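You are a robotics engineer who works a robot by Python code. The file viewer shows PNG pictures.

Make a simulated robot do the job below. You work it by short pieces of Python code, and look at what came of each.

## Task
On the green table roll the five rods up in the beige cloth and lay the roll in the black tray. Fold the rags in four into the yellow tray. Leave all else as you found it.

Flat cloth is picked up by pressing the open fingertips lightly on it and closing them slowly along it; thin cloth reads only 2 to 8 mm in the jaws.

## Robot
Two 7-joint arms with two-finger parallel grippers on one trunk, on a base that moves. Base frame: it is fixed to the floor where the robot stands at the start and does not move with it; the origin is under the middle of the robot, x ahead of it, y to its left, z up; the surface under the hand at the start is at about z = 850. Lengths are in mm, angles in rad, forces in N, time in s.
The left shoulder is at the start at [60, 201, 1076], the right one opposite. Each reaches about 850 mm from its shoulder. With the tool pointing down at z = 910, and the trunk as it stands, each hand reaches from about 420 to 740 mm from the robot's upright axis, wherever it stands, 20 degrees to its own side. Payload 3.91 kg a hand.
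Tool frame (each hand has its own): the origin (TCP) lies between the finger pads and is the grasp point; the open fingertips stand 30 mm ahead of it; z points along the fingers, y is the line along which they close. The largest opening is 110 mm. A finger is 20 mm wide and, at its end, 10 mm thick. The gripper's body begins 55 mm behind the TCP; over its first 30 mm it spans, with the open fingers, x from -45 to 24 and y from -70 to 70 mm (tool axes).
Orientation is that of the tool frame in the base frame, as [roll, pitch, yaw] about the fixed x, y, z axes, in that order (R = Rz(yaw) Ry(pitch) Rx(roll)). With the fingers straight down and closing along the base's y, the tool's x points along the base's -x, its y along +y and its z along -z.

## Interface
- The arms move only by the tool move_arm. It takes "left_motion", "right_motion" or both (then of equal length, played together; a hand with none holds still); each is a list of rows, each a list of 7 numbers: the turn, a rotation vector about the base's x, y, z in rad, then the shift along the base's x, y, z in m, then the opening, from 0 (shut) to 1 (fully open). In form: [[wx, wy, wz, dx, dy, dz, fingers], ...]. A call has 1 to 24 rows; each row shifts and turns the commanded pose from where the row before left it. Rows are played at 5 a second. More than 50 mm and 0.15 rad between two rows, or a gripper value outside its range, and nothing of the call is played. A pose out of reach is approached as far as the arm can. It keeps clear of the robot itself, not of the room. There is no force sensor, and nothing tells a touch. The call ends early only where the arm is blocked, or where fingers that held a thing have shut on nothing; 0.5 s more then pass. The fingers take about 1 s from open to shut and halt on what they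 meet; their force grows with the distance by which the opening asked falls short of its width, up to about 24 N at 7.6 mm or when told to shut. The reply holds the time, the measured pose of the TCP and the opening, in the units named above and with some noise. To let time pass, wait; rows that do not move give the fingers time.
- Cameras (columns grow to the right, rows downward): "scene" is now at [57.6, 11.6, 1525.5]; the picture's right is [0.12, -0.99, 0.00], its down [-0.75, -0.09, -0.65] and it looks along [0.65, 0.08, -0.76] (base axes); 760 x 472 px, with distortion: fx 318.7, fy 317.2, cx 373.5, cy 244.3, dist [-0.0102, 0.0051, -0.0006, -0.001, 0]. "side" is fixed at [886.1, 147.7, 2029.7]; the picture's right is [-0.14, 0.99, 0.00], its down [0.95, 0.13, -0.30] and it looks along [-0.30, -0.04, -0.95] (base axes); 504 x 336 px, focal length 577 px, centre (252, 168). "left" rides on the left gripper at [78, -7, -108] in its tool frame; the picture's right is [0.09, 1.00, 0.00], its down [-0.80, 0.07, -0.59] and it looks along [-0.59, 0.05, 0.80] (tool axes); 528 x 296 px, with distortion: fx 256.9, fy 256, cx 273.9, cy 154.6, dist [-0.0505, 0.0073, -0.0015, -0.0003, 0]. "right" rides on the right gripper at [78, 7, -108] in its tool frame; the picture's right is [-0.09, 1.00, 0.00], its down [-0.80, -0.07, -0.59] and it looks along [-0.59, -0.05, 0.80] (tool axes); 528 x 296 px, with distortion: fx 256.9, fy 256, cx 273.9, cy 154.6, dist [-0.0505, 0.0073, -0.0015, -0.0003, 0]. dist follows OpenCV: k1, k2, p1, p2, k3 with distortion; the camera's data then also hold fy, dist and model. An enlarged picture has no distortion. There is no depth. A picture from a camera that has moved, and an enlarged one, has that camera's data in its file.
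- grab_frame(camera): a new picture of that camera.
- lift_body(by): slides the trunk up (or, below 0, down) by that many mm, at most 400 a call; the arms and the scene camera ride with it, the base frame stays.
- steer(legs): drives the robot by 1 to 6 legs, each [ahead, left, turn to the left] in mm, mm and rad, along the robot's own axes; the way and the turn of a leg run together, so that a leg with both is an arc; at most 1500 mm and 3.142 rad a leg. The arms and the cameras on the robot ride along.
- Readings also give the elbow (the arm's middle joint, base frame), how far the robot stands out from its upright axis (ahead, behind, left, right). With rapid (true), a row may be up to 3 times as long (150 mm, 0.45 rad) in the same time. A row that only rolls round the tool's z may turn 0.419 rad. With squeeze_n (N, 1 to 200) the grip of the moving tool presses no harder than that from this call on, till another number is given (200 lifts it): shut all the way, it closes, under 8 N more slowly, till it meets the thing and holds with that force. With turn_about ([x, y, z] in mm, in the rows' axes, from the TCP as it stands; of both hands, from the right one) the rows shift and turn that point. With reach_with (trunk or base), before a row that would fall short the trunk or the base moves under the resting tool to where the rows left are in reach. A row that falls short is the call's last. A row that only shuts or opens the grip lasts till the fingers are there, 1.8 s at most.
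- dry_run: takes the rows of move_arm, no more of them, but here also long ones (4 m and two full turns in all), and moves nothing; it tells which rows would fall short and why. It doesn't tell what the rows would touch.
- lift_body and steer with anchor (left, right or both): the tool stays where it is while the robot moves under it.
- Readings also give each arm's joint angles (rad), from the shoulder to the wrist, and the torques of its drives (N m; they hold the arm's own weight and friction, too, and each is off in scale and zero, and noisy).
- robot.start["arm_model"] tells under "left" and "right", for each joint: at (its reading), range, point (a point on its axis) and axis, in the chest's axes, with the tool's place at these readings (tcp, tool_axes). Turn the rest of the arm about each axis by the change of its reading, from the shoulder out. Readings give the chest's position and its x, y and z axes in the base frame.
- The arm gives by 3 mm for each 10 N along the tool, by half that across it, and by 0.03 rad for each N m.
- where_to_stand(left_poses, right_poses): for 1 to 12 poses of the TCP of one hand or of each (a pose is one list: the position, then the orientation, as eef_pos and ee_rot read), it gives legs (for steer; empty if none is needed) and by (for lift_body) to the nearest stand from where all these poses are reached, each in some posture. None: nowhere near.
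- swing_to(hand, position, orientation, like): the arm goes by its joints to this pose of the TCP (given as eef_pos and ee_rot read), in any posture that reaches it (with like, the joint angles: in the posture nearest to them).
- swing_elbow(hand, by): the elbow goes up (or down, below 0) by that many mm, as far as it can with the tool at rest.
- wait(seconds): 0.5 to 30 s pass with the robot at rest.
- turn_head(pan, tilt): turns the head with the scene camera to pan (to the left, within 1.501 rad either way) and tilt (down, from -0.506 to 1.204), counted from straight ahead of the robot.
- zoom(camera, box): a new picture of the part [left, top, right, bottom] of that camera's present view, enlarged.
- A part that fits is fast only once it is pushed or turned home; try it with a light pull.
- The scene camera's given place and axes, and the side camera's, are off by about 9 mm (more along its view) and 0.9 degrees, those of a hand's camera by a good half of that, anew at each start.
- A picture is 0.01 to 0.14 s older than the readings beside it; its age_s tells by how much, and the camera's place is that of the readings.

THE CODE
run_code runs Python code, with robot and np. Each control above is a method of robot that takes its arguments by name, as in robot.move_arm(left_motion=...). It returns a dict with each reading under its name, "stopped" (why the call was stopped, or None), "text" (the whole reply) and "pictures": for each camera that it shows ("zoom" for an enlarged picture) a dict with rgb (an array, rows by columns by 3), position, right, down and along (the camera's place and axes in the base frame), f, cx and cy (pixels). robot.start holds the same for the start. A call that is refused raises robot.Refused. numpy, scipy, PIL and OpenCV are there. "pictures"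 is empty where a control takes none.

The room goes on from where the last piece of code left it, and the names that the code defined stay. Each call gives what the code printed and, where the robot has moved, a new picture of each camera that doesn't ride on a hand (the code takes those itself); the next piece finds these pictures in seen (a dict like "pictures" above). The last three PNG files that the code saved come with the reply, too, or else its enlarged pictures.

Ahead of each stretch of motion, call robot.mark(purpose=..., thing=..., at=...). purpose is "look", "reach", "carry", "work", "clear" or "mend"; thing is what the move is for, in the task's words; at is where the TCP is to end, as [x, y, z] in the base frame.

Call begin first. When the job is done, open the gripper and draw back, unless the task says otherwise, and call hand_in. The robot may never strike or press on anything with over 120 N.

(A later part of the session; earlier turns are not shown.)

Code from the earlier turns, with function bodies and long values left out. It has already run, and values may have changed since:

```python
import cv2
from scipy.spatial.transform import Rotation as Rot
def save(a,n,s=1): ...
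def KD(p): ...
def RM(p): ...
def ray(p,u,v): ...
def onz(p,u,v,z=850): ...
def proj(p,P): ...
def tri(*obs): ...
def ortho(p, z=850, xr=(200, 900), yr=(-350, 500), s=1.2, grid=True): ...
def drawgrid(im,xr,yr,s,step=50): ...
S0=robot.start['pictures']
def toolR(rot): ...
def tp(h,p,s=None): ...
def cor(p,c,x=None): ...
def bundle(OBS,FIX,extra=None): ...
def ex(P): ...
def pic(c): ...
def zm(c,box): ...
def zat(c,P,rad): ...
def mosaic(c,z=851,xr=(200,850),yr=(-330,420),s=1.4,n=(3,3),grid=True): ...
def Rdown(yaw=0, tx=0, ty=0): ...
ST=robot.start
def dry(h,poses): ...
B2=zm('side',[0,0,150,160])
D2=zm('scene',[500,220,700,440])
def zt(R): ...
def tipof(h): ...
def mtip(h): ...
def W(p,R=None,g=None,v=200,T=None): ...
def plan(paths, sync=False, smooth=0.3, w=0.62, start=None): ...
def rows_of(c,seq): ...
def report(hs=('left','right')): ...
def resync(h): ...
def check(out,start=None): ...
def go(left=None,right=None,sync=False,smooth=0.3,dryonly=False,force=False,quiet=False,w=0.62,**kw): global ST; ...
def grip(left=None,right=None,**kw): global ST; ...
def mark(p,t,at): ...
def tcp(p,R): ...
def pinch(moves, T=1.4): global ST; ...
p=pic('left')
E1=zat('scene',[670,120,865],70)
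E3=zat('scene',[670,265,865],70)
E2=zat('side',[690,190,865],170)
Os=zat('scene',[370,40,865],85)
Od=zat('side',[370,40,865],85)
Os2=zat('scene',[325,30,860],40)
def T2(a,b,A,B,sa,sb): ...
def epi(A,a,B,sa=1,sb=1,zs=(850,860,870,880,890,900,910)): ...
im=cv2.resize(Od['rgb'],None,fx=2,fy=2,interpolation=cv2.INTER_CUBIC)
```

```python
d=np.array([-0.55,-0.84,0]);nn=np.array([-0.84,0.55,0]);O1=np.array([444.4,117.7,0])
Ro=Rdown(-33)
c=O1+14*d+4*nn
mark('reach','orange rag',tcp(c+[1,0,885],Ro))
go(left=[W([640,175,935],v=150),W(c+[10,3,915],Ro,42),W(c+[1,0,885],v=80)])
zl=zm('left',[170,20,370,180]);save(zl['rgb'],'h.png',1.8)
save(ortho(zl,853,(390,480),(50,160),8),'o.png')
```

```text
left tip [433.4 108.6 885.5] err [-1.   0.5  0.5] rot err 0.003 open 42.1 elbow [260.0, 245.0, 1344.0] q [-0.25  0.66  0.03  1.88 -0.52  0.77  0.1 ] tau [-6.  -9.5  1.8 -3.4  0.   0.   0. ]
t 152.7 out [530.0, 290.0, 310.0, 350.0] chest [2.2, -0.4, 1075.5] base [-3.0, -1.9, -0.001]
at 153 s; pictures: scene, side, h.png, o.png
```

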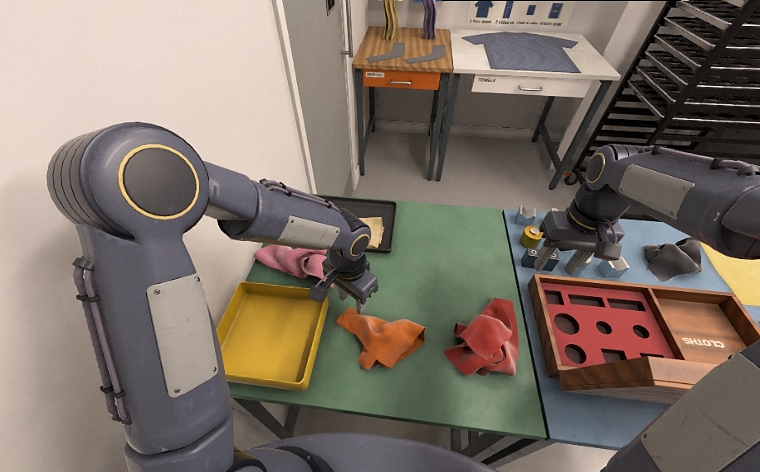

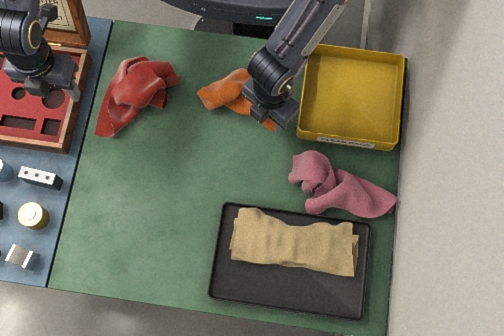

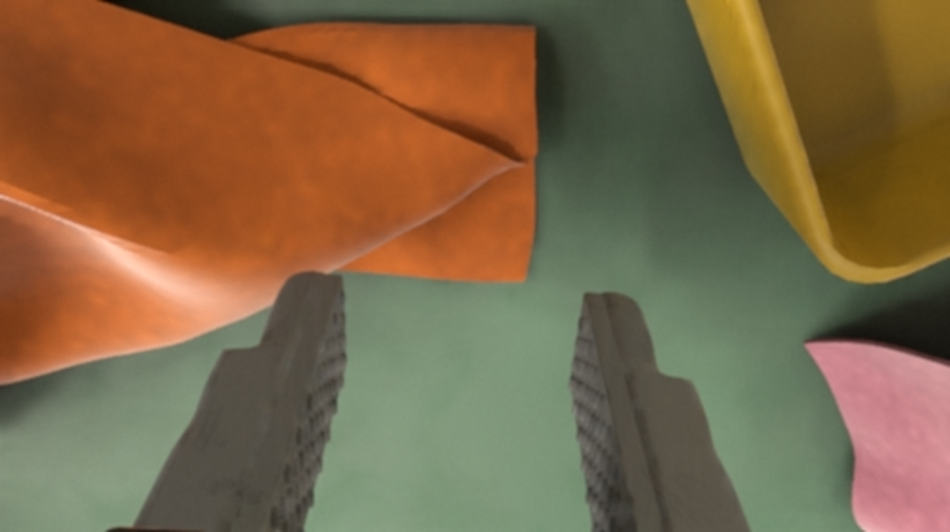

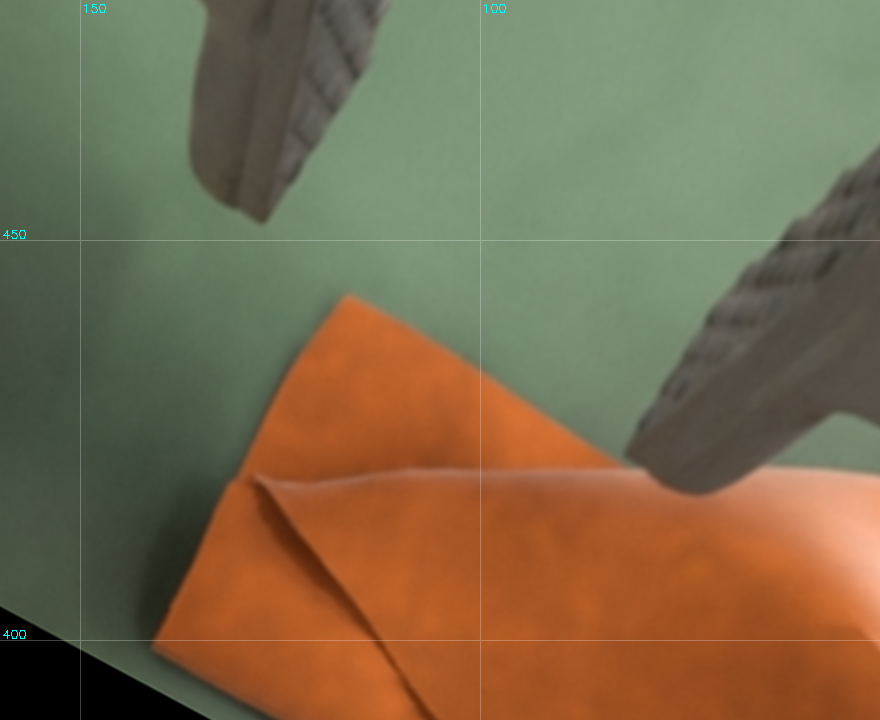

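```python
c=O1+12*d+4*nn+[0.5,-0.5,0]
mark('reach','orange rag',tcp(c+[0,0,849.3],Ro))
go(left=[W(c-10*nn+[0,0,868],g=38,v=60),W(c-9*nn+[0,0,856],v=40),W(c+[0,0,855],v=30),W(c+[0,0,849.3],v=15)],smooth=0.15)
zl0=zm('left',[170,20,370,180])
pinch({'left':[0,0,0]},T=1.8)
zl=zm('left',[170,20,370,180]);save(np.vstack([zl0['rgb'],zl['rgb']]),'h.png',1.6)
E2=zat('side',[400,80,865],85);save(E2['rgb'],'e2.png',1.5)
```

```text
left tip [434.7 109.8 851.5] err [-0.3  0.5  2.2] rot err 0.003 open 38.2 elbow [282.0, 240.0, 1328.0] q [-0.22  0.74  0.02  1.88 -0.58  0.69  0.14] tau [-4.9 -8.   1.3 -2.1 -0.1  0.1 -0. ]
t 154.4 out [530.0, 290.0, 300.0, 350.0] chest [2.1, -0.5, 1075.7] base [-3.0, -1.9, -0.001]
open 1.6 49.9 None
at 158 s; pictures: scene, side, h.png, e2.png
```

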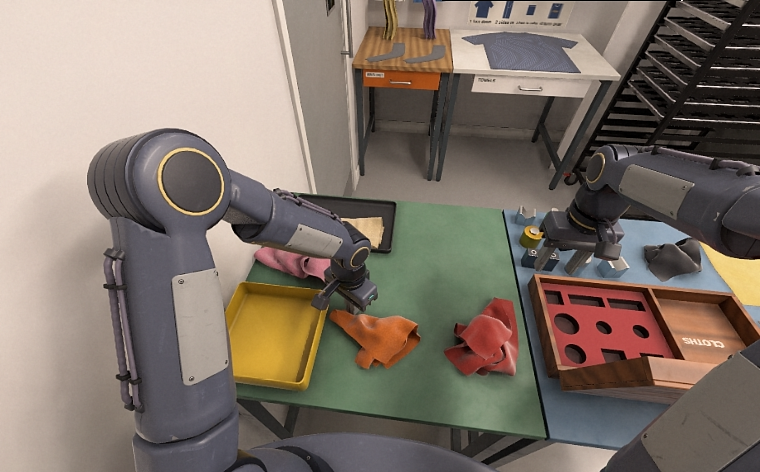

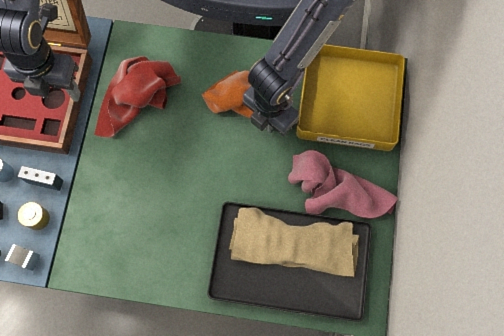

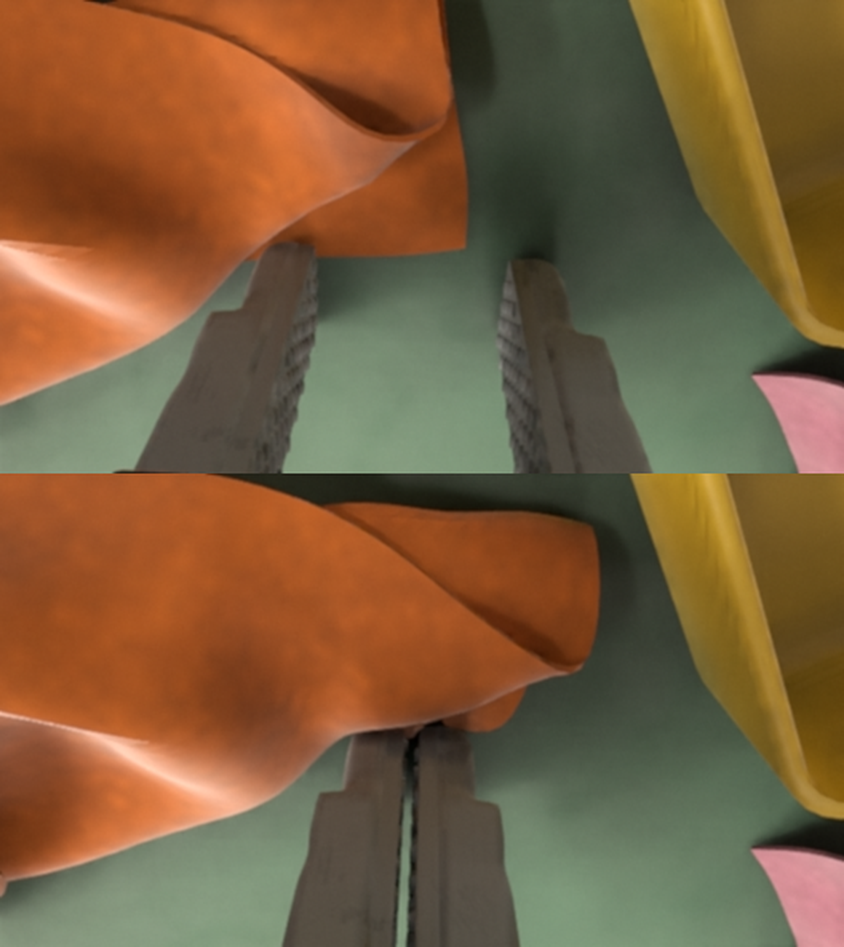

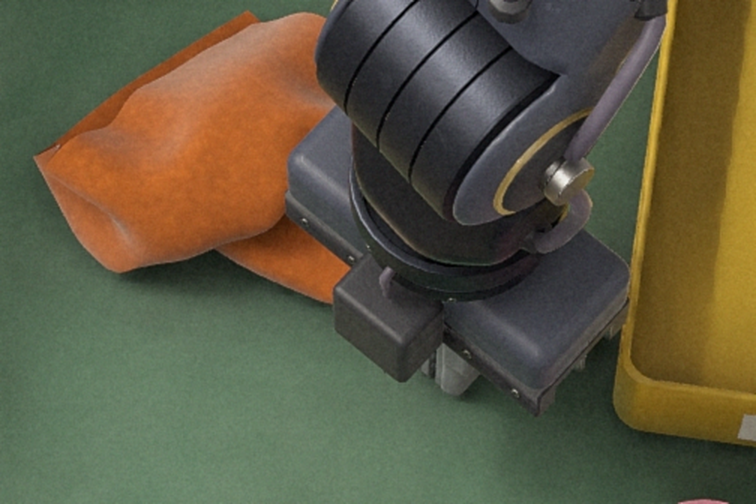

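```python
mark('work','orange rag',tcp([445,100,905],Ro))
go(left=[W([437,108,865],v=40),W([448,98,910],v=80)],smooth=0.2)
zl=zm('left',[170,20,370,180]);save(zl['rgb'],'h.png',1.6)
E1=zat('scene',[400,70,880],100);save(E1['rgb'],'e1.png',1)
```

```text
left tip [447.4  99.  910.5] err [-0.6  1.   0.5] rot err 0.006 open 1.6 elbow [257.0, 247.0, 1346.0] q [-0.25  0.65  0.08  1.8  -0.5   0.88  0.1 ] tau [-7.2 -9.9  1.8 -3.3  0.   0.   0.1]
t 159.7 out [530.0, 290.0, 310.0, 350.0] chest [2.2, -0.4, 1075.6] base [-3.0, -1.9, -0.001]
at 160 s; pictures: scene, side, h.png, e1.png
```

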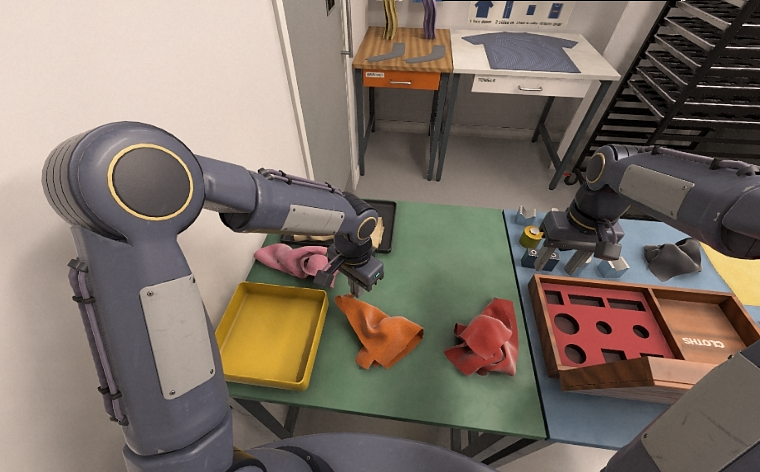

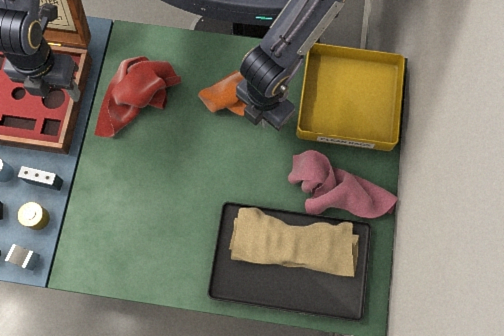

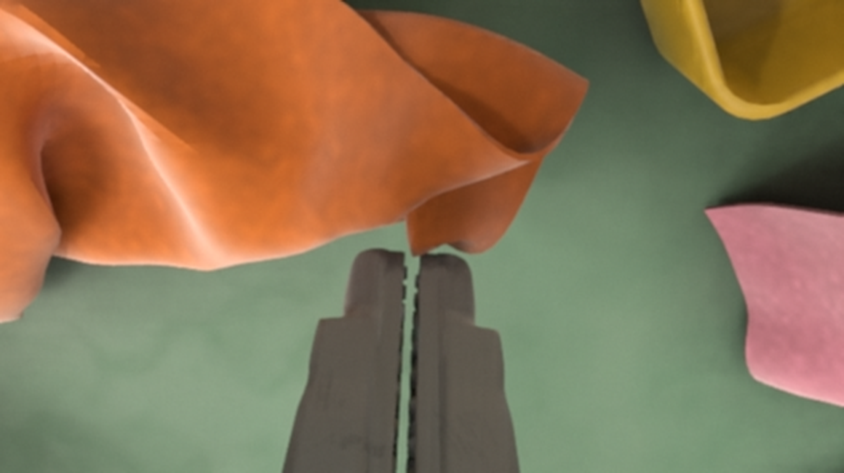

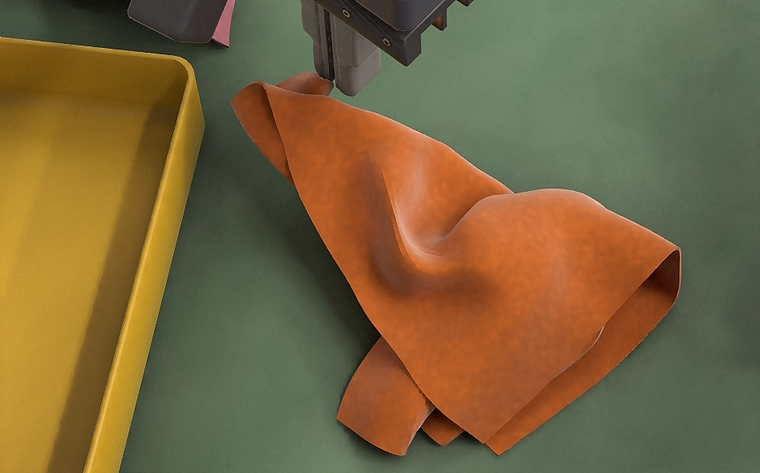

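```python
Rh=Rdown(30,-15)
mark('work','orange rag',tcp([480,30,1190],Rh))
go(left=[W([455,70,1020],v=130),W([480,30,1190],Rh,v=140)],smooth=0.4)
def views(P,rad=170,cams=('scene','side'),sc=(1.2,1.7)):
    out=[]
    for c,s_ in zip(cams,sc):
        p=pic(c);P=np.array(P,float);dist=np.linalg.norm(P-p['position'])
        uv=proj(p,P)[0];r=p['f']*rad/dist*1.05;H,W_=p['rgb'].shape[:2]
        q=zm(c,[max(0,uv[0]-r),max(0,uv[1]-r),min(W_,uv[0]+r),min(H,uv[1]+r)]);q['s']=s_
        save(q['rgb'],'v_%s.png'%c,s_);out.append(q)
    return out
def TT(*a):
    X,e=tri(*[(q,uv[0]/q['s'],uv[1]/q['s']) for q,uv in a]);print(X.round(1),np.round(e,1));return X
Va,Vb=views([480,30,1030],150,sc=(1.5,2))
p=pic('left');q=pic('right');save(np.vstack([p['rgb'],q['rgb']]),'h.png',1.4)
```

```text
left tip [ 479.5   30.7 1190.2] err [-0.5  0.7  0.2] rot err 0.009 open 1.6 elbow [203.0, 234.0, 1380.0] q [-0.48  0.5   0.02  1.12 -0.09  1.57  1.02] tau [-6.  -9.1  1.7 -4.9  0.4 -0.2  0. ]
t 163.4 out [530.0, 290.0, 310.0, 350.0] chest [2.2, -0.5, 1075.6] base [-3.0, -1.9, -0.001]
at 164 s; pictures: scene, side, v_scene.png, v_side.png, h.png
```

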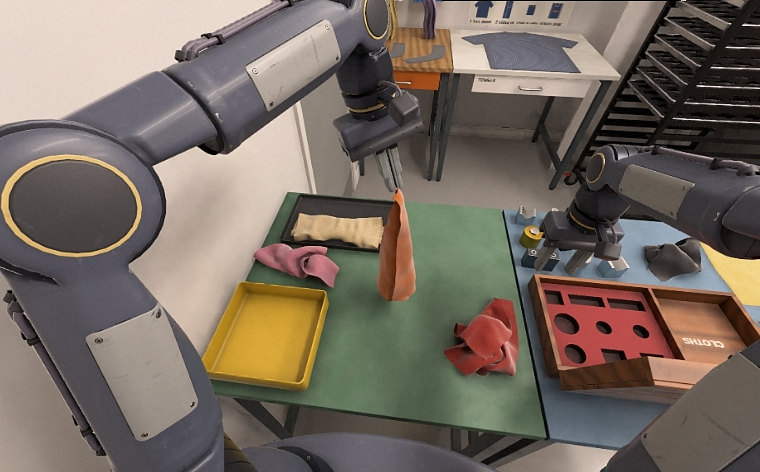

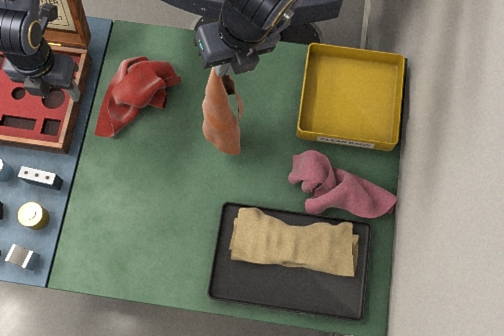

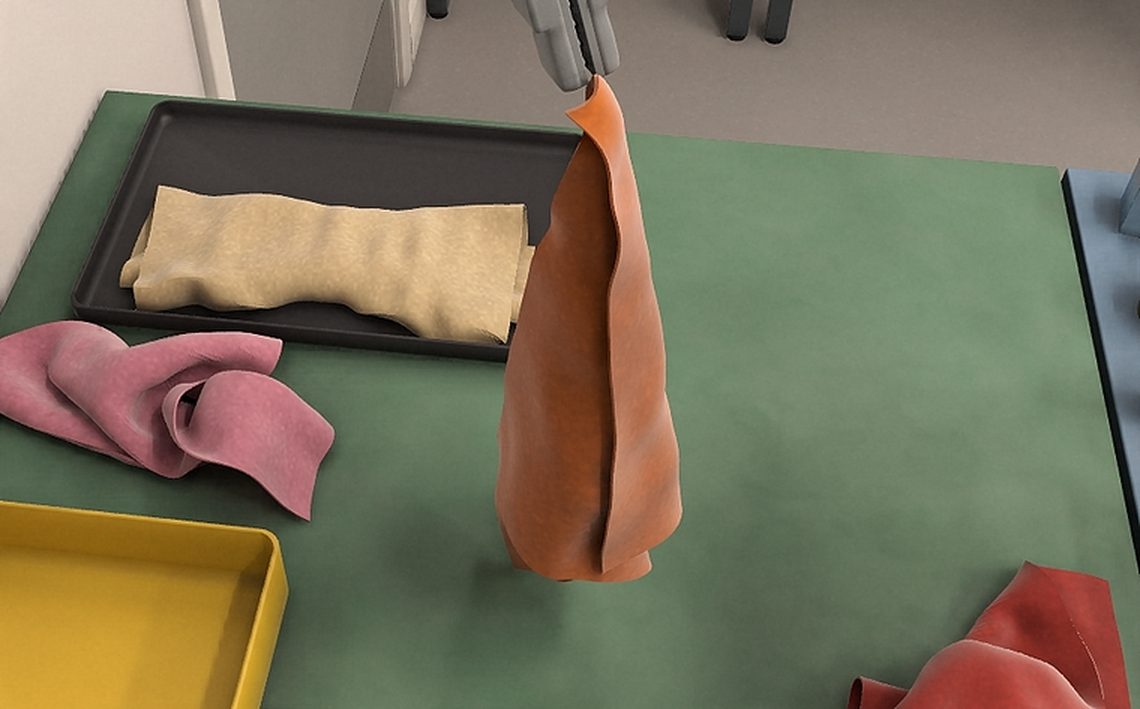

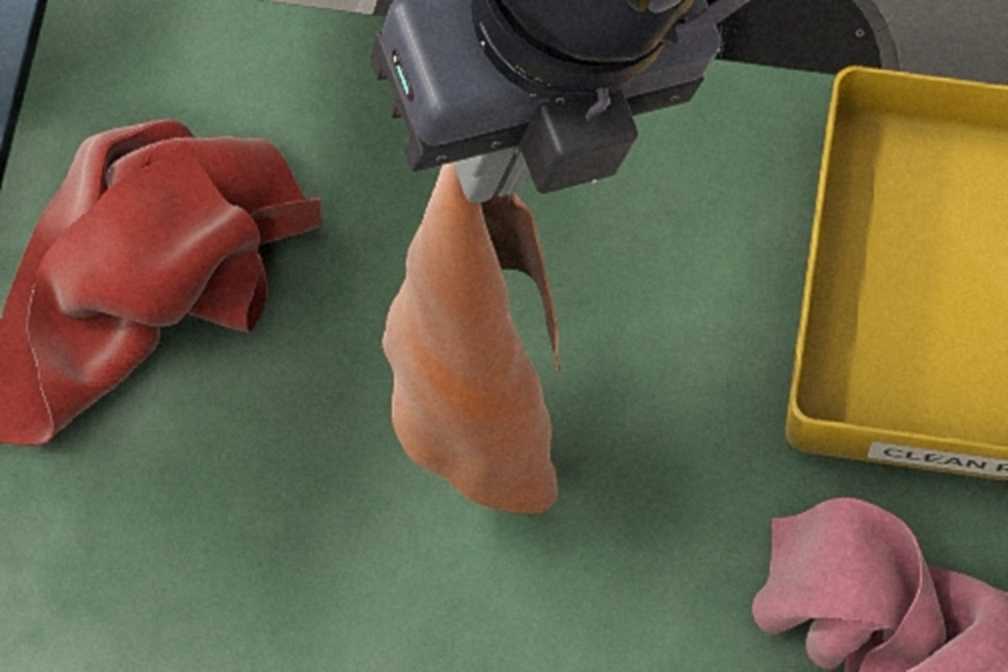

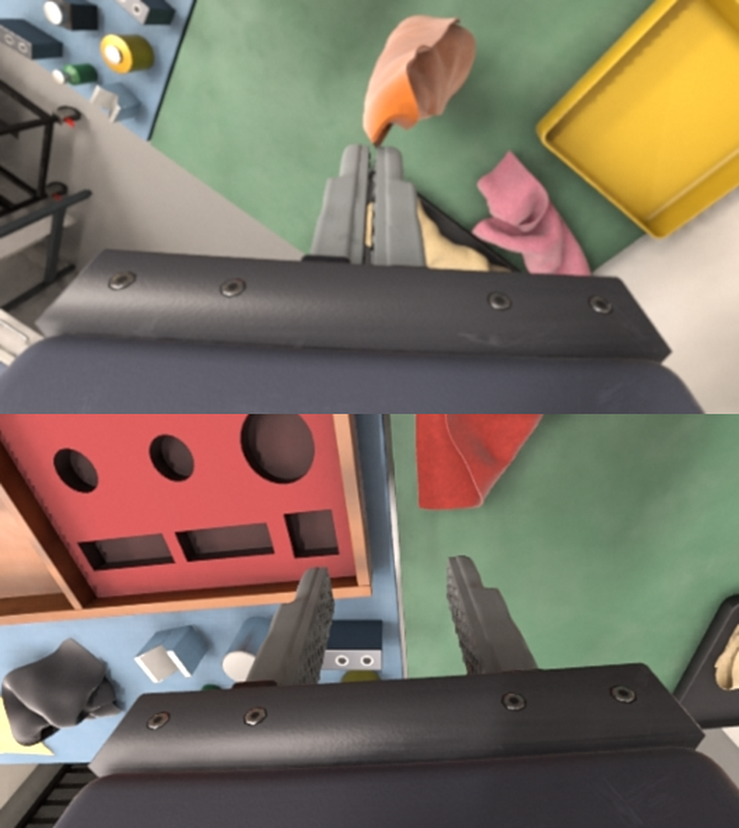

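```python
Vl=zm('left',[235,0,375,115]);Vl['s']=2;save(Vl['rgb'],'h.png',2)
Vc,Vd=views([460,30,950],75,sc=(1.5,2))
```

```text
at 167 s; pictures: h.png, v_scene.png, v_side.png
```

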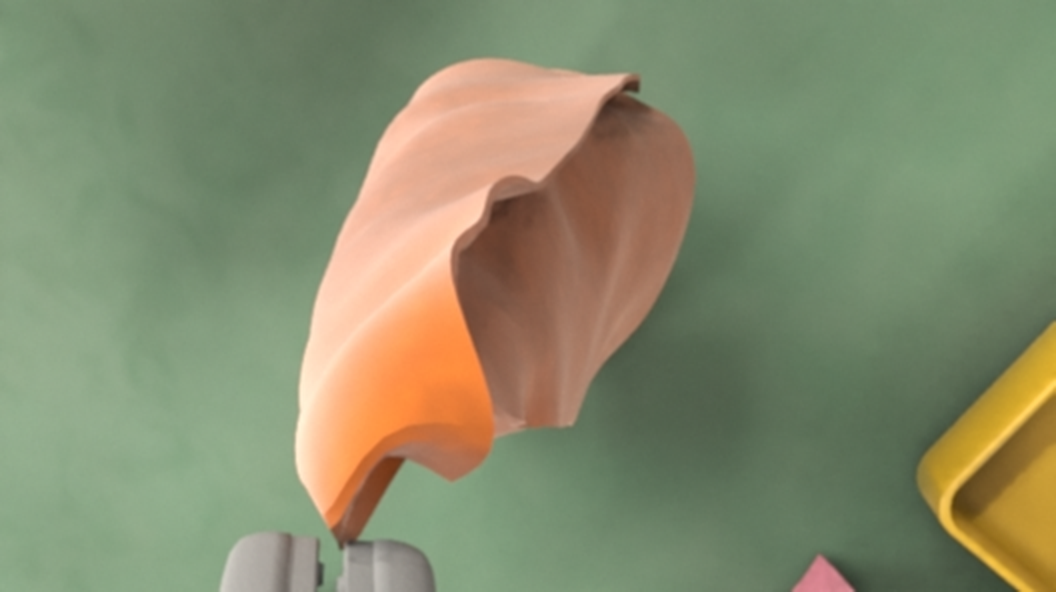

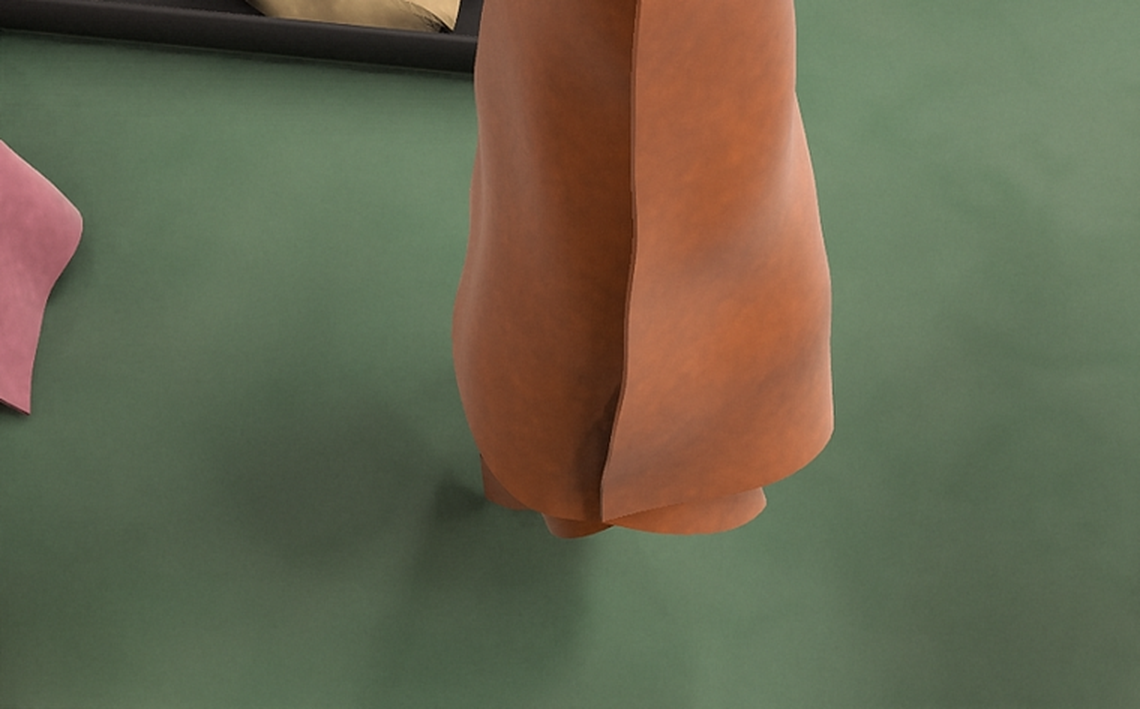

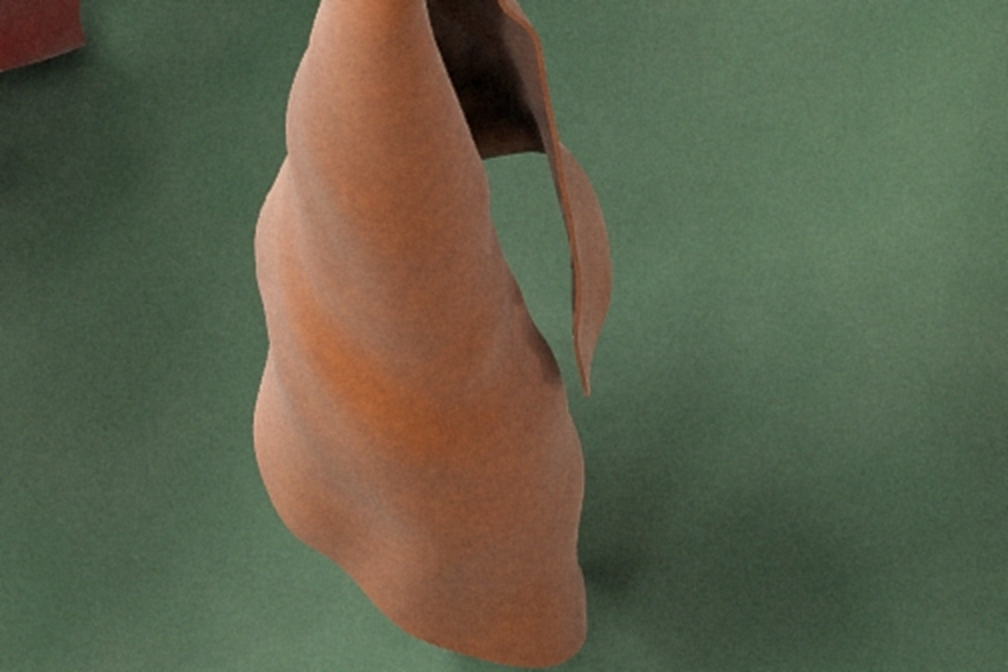

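```python
O2=TT((Vc,(603,520)),(Vl,(638,91)))
Ox=TT((Vd,(587,394)),(Vl,(573,425)))
O1h=TT((Va,(567,112)),(Vl,(453,480)))
TT((Vc,(833,430)),(Vl,(410,100)))
def showproj(q,pts,name):
    im=cv2.resize(q['rgb'],None,fx=q['s'],fy=q['s'],interpolation=cv2.INTER_CUBIC)
    for i,uv in enumerate(proj(q,pts)*q['s']):
        cv2.circle(im,tuple(int(x) for x in uv),4,(0,255,255),1);cv2.putText(im,str(i),tuple(int(x)+5 for x in uv),0,.5,(0,255,255),1)
    save(im,name)
showproj(Vc,[O2,Ox],'a.png');showproj(Vb,[O2,Ox,O1h],'b.png')
```

```text
[417.5  17.9 951.7] [0.8 0.8]
[485.4  55.1 987.2] [0.4 0.4]
[ 458.3   34.  1187.8] [0.6 0.6]
[454.9 -30.8 939.1] [1.3 1.3]
at 167 s; pictures: a.png, b.png
```

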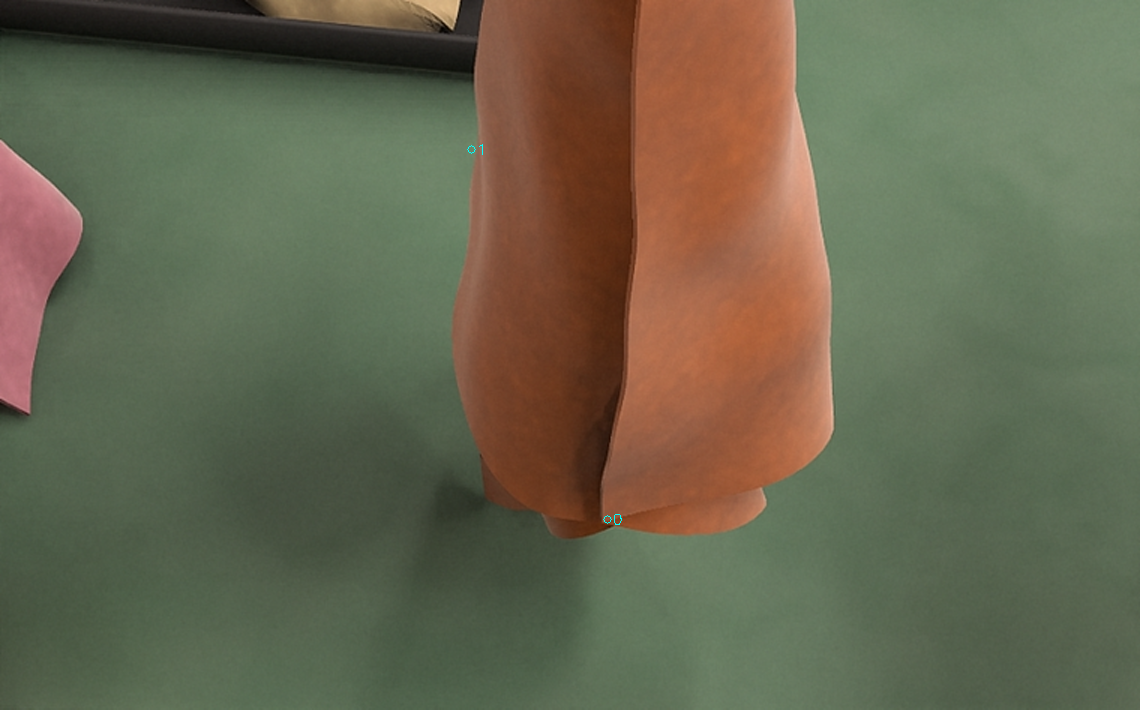

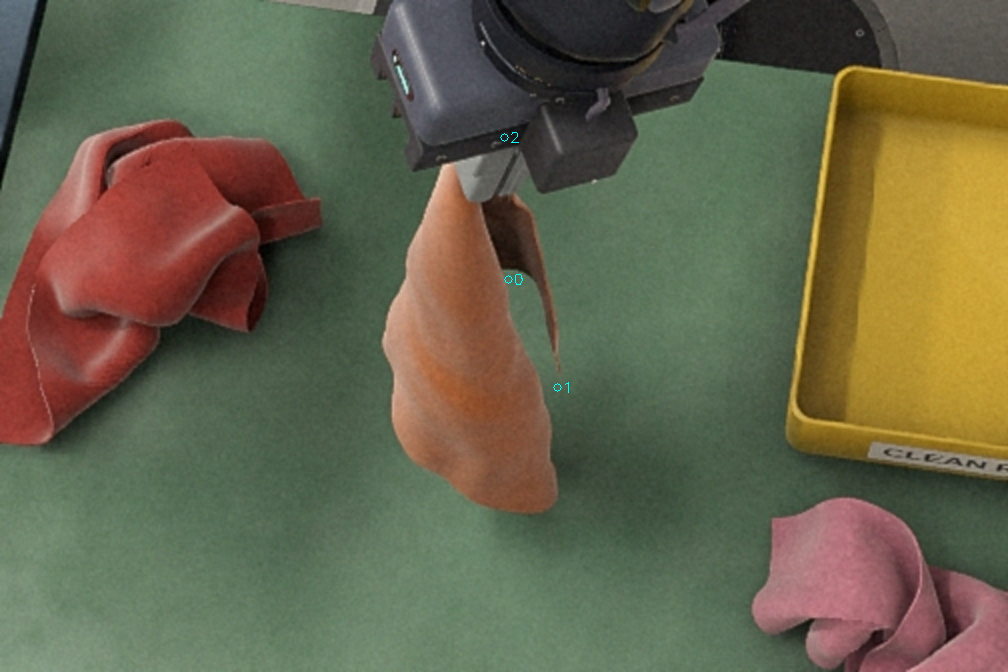

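```python
def Rhor(az,pitch=0,roll=0):
    # fingers level along azimuth az (pitch>0: pointing down), camera on top
    z=np.array([np.cos(np.radians(az))*np.cos(np.radians(pitch)),np.sin(np.radians(az))*np.cos(np.radians(pitch)),-np.sin(np.radians(pitch))])
    y=np.cross(z,[0,0,1.]);y/=np.linalg.norm(y);x=np.cross(y,z)
    return Rot.from_matrix(np.array([x,y,z]).T)*Rot.from_euler('z',roll,degrees=True)
RH=Rhor(75,5)
Lp=[W([490,35,1215],Rdown(-75,-15))]
Rp=[W([490,-200,1040],Rhor(60,50),44),W([480,-90,1030],RH,44)]
go(left=Lp,right=Rp,dryonly=True)
go(right=Rp+[W([515,30,1025])],dryonly=True)
```

```text
26 rows; every row is in reach
29 rows; every row is in reach
at 167 s; pictures: scene, side
```

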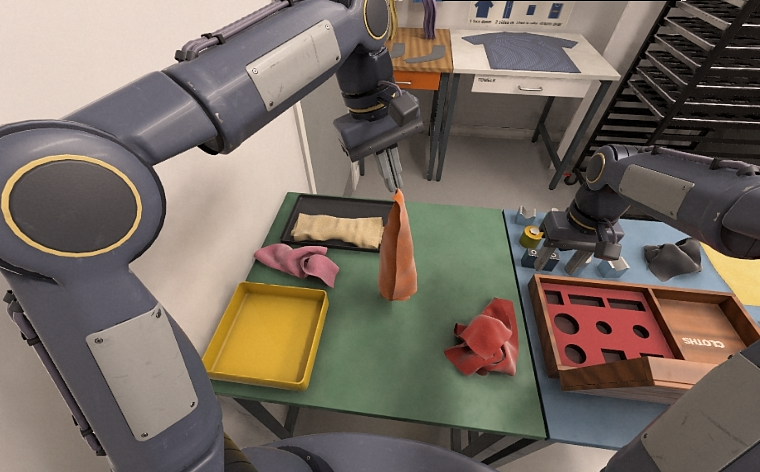

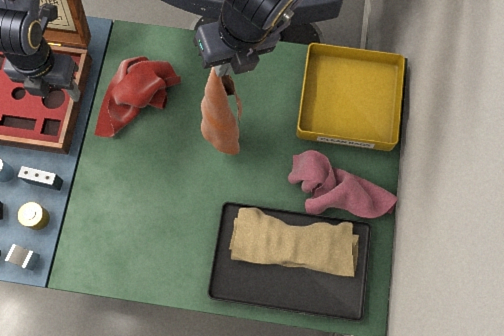

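```python
sc=cor(S0['scene'],'scene')
def ony(p,u,v,y):
    d=ray(p,u,v);o=p['position'];return o+d*(y-o[1])/d[1]
for uv in [(599,366),(603,387),(559,372),(562,388),(652,358),(656,385)]: print(uv,ony(sc,*uv,-308).round())
print(ony(B2,163,0,-308).round(),ony(B2,150,0,-308).round(),ony(B2,185,95,-308).round(),onz(B2,185,110,900).round(),onz(D2,262,116,900).round())
L=zm('scene',[520,300,760,472])
```

```text
(599, 366) [ 295. -308. 1021.]
(603, 387) [ 265. -308. 1014.]
(559, 372) [ 329. -308.  898.]
(562, 388) [ 301. -308.  894.]
(652, 358) [ 265. -308. 1126.]
(656, 385) [ 237. -308. 1114.]
[ 285. -308. 1018.] [ 303. -308. 1045.] [ 326. -308.  907.] [ 340. -307.  900.] [ 559. -306.  900.]
at 167 s; pictures: 419_zoom.png
```

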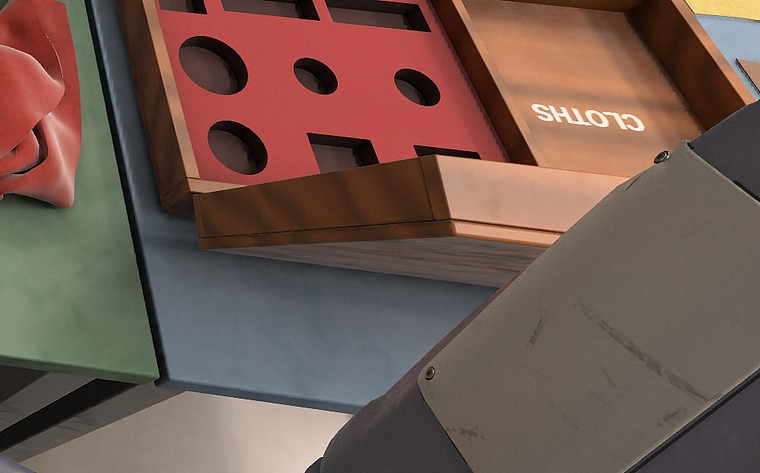

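```python
def lidgap():
    # rough gap between the right arm's two links and the case's open lid
    e=np.array(ST['right_elbow']);R=Rot.from_euler('xyz',ST['right_ee_rot']);w=np.array(ST['right_eef_pos'])-207*zt(R);s=np.array(ST['chest position'])+[58.5,-202,0]
    pts=np.vstack([np.linspace(s,e,30),np.linspace(e,w,30)]);best=1e9
    for z in np.linspace(900,1126,20):
        for dx in(0,-30):
            x=329-0.28*(z-898)+dx
            best=min(best,np.min(np.linalg.norm(pts-np.stack([np.full(60,x),np.minimum(pts[:,1],-308),np.full(60,z)],1),axis=1)))
    print('lid gap',round(best-60))
mark('reach','orange rag',tcp([510,-190,1040],Rhor(62,40)))
go(left=[W([520,40,1215],Rdown(-75,-15))],right=[W([515,-190,1040],Rhor(62,40),44)]);lidgap()
```

```text
left tip [ 519.7   40.  1215.7] err [-0.3 -0.   0.7] rot err 0.003 open 1.6 elbow [252.0, 239.0, 1351.0] q [-0.3   0.64  0.33  0.83 -0.27  1.74 -0.78] tau [ -7.4 -10.6   2.   -4.5   0.4  -0.2   0. ]
right tip [ 513.5 -190.8 1040.7] err [-1.5 -0.8  0.7] rot err 0.006 open 43.9 elbow [177.0, -303.0, 1376.0] q [-0.06  0.35 -0.41  1.77  0.85  0.96  1.21] tau [-5.2 -9.4  2.6 -5.5  0.6  0.4 -0. ]
t 171.5 out [580.0, 290.0, 320.0, 410.0] chest [2.2, -0.5, 1075.4] base [-3.0, -1.9, -0.001]
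lid gap 90
at 172 s; pictures: scene, side
```

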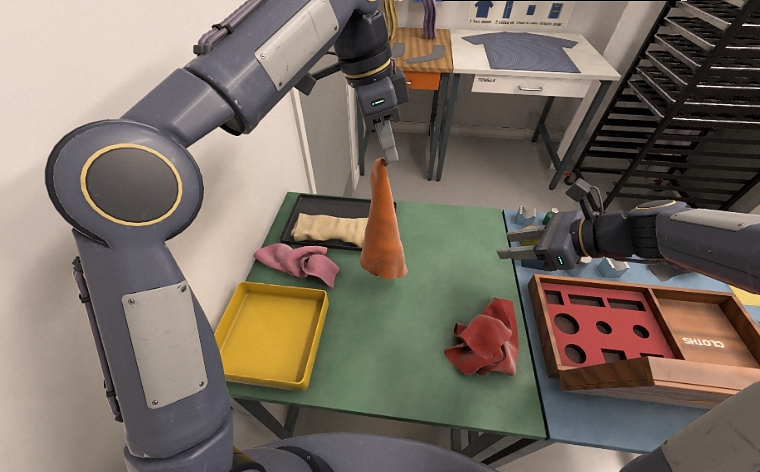

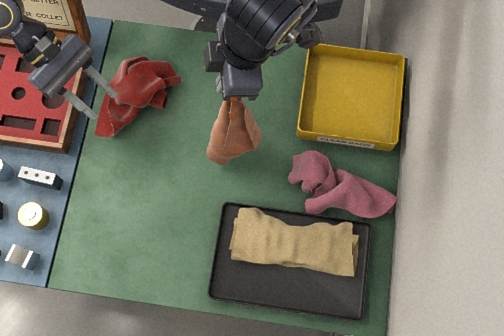

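```python
mark('reach','orange rag',tcp([520,-75,1020],RH))
go(right=[W([520,-75,1020],RH)]);lidgap()
Va,Vb=views([520,30,1030],120,sc=(1.2,2))
Vr=pic('right');Vr['s']=2;save(Vr['rgb'],'h.png',2)
```

```text
right tip [ 519.   -76.2 1020.7] err [-1.  -1.2  0.7] rot err 0.002 open 43.9 elbow [281.0, -323.0, 1301.0] q [ 0.16  0.72 -0.13  1.78  1.38  1.28  0.58] tau [ -6.8 -13.    3.6  -2.8   0.7   0.8  -0. ]
t 173.3 out [580.0, 290.0, 320.0, 390.0] chest [2.5, -0.4, 1075.4] base [-3.0, -1.9, -0.001]
lid gap 39
at 173 s; pictures: scene, side, v_scene.png, v_side.png, h.png
```

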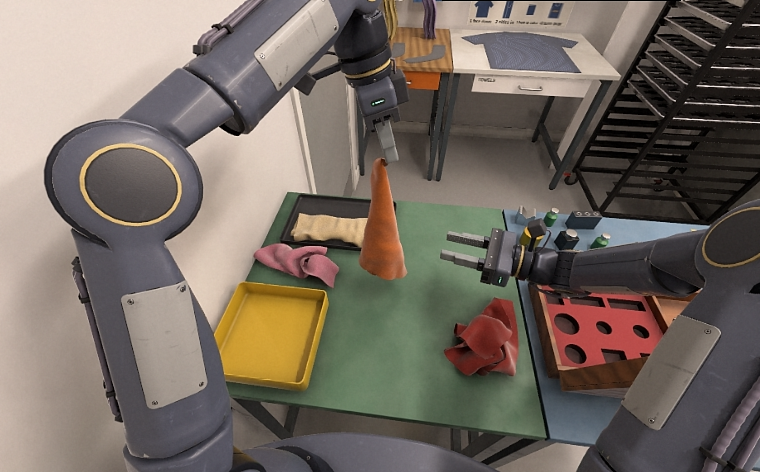

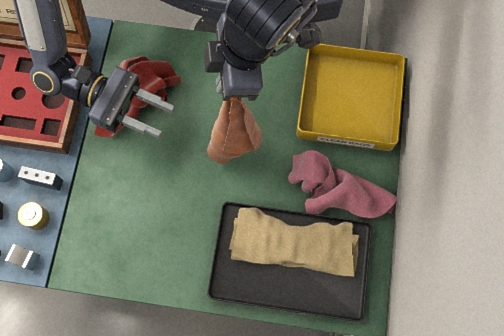

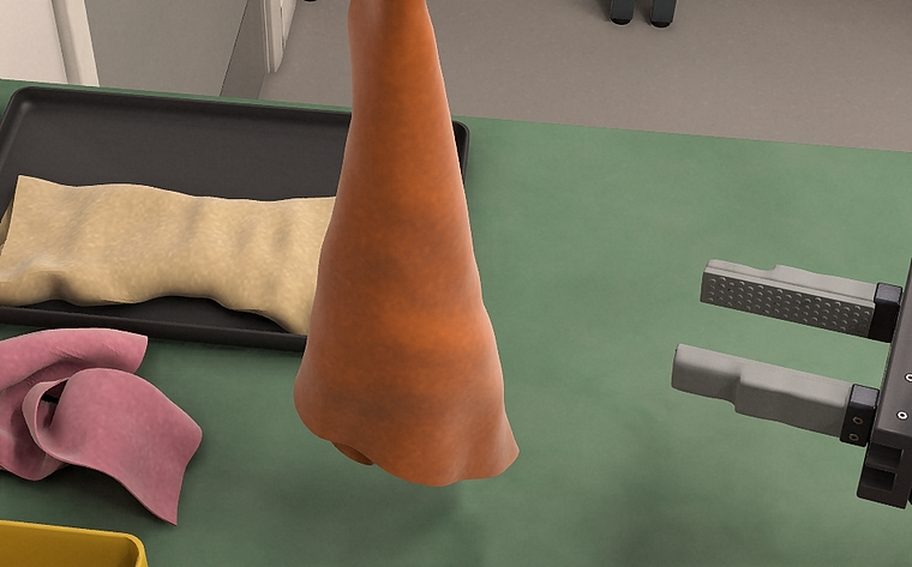

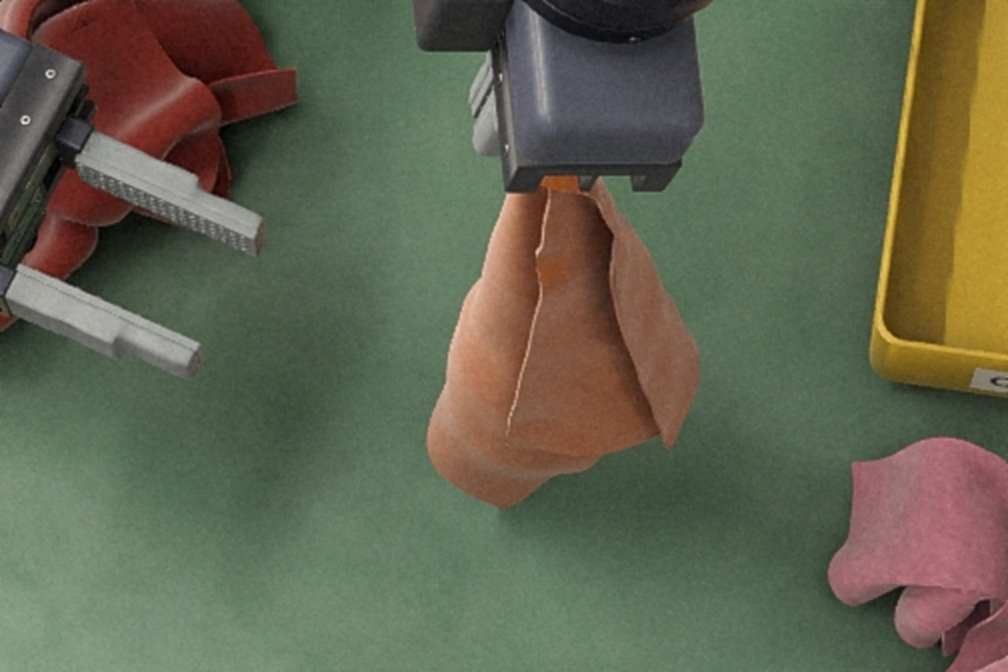

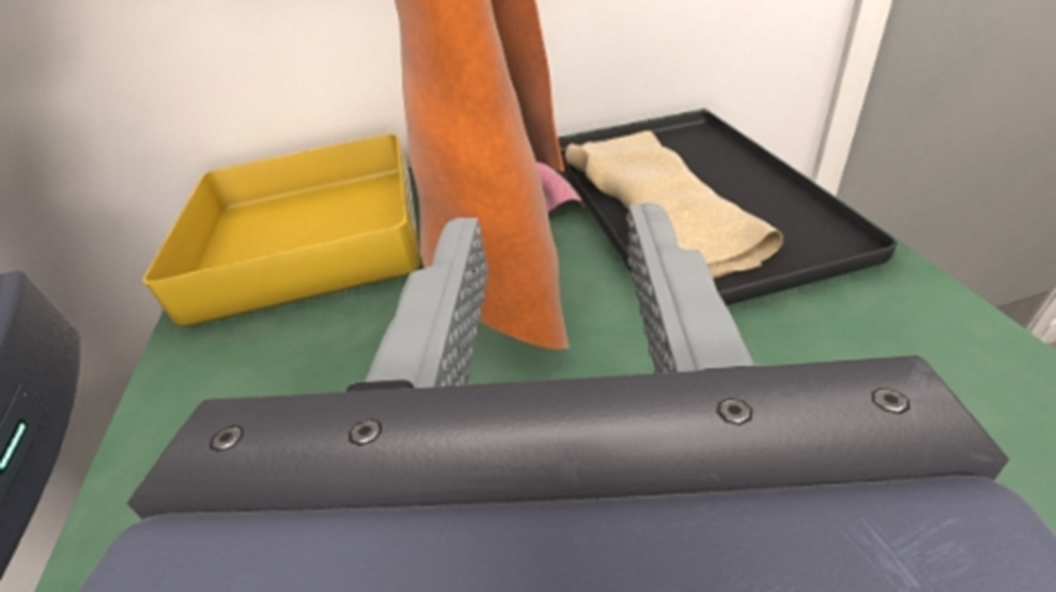

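```python
O4=TT((Vb,(508,446)),(Vr,(565,171)))
def edgept(A,a,B,poly):
    # point of a picture-A pixel lying on the polyline seen in picture B
    d=ray(A,a[0]/A['s'],a[1]/A['s']);ts=np.arange(60,1300,0.5);P_=A['position']+ts[:,None]*d
    c=(P_-B['position'])@RM(B).T;P_=P_[c[:,2]>30]
    uv=proj(B,P_)*B['s'];poly=np.array(poly,float)
    Q=np.vstack([np.linspace(p,q,60) for p,q in zip(poly,poly[1:])])
    D=np.linalg.norm(uv[:,None]-Q[None],axis=2).min(1);i=D.argmin();print(P_[i].round(1),round(D[i],1));return P_[i]
e1=edgept(Vr,(549,80),Vb,[(508,446),(524,360),(540,290),(537,255)])
TT((Vb,(503,508)),(Vr,(568,348)))
Vr2=zm('right',[200,0,340,130]);Vr2['s']=1.8;save(Vr2['rgb'],'h.png',1.8)
Vl=pic('left');Vl['s']=2;save(Vl['rgb'],'h2.png',2)
```

```text
[551.   33.5 987.7] [2.2 2.2]
[ 550.1   39.2 1031.6] 0.8
[541.2  23.2 869.7] [2.7 2.7]
at 173 s; pictures: h.png, h2.png
```

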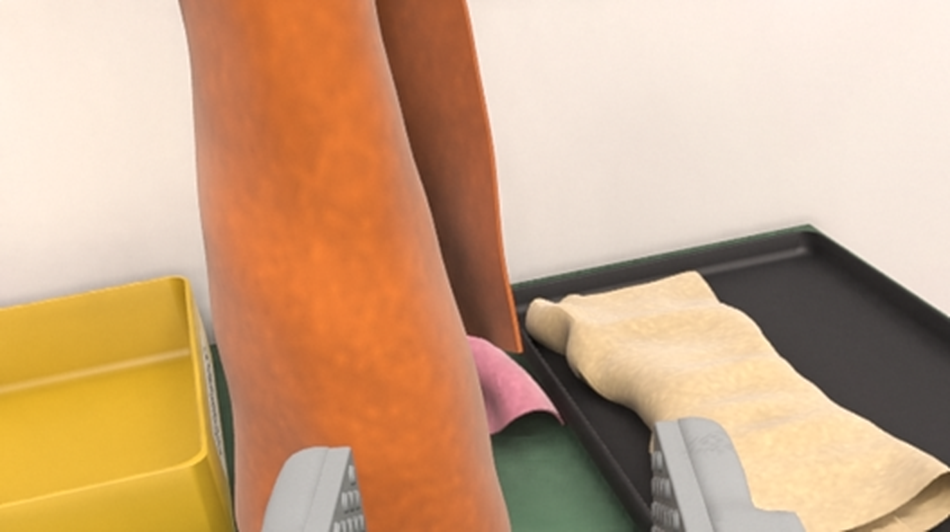

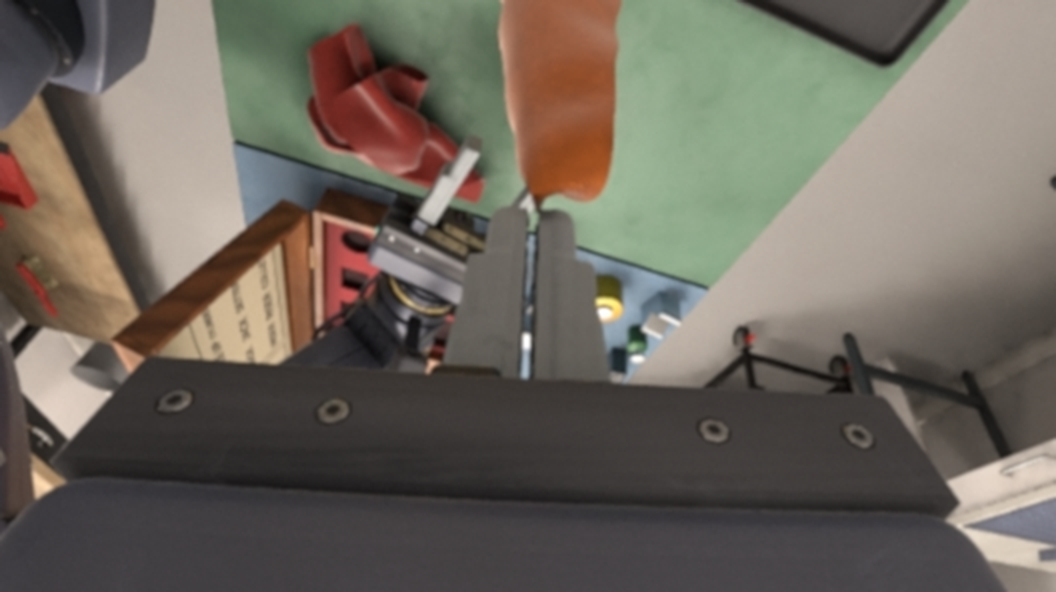

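```python
RH=Rhor(84,5)
mark('reach','orange rag',tcp([557,50,1001],RH))
go(right=[W([553,-25,1003],RH,26,v=100),W([556,18,1001],v=60)]);lidgap()
Vr2=zm('right',[200,20,340,170]);Vr2['s']=1.8;save(Vr2['rgb'],'h.png',1.8)
Va,Vb=views([550,30,1000],70,sc=(1,1.6))
```

```text
right tip [ 555.4   16.9 1001.9] err [-0.6 -1.1  0.9] rot err 0.007 open 26.0 elbow [333.0, -278.0, 1260.0] q [ 0.03  0.94 -0.05  1.52  1.36  1.23  0.69] tau [ -7.5 -15.1   3.4  -3.8   0.6   0.9   0. ]
t 176.1 out [600.0, 290.0, 320.0, 340.0] chest [2.7, -0.2, 1075.4] base [-3.0, -1.9, -0.001]
lid gap 25
at 176 s; pictures: scene, side, h.png, v_scene.png, v_side.png
```

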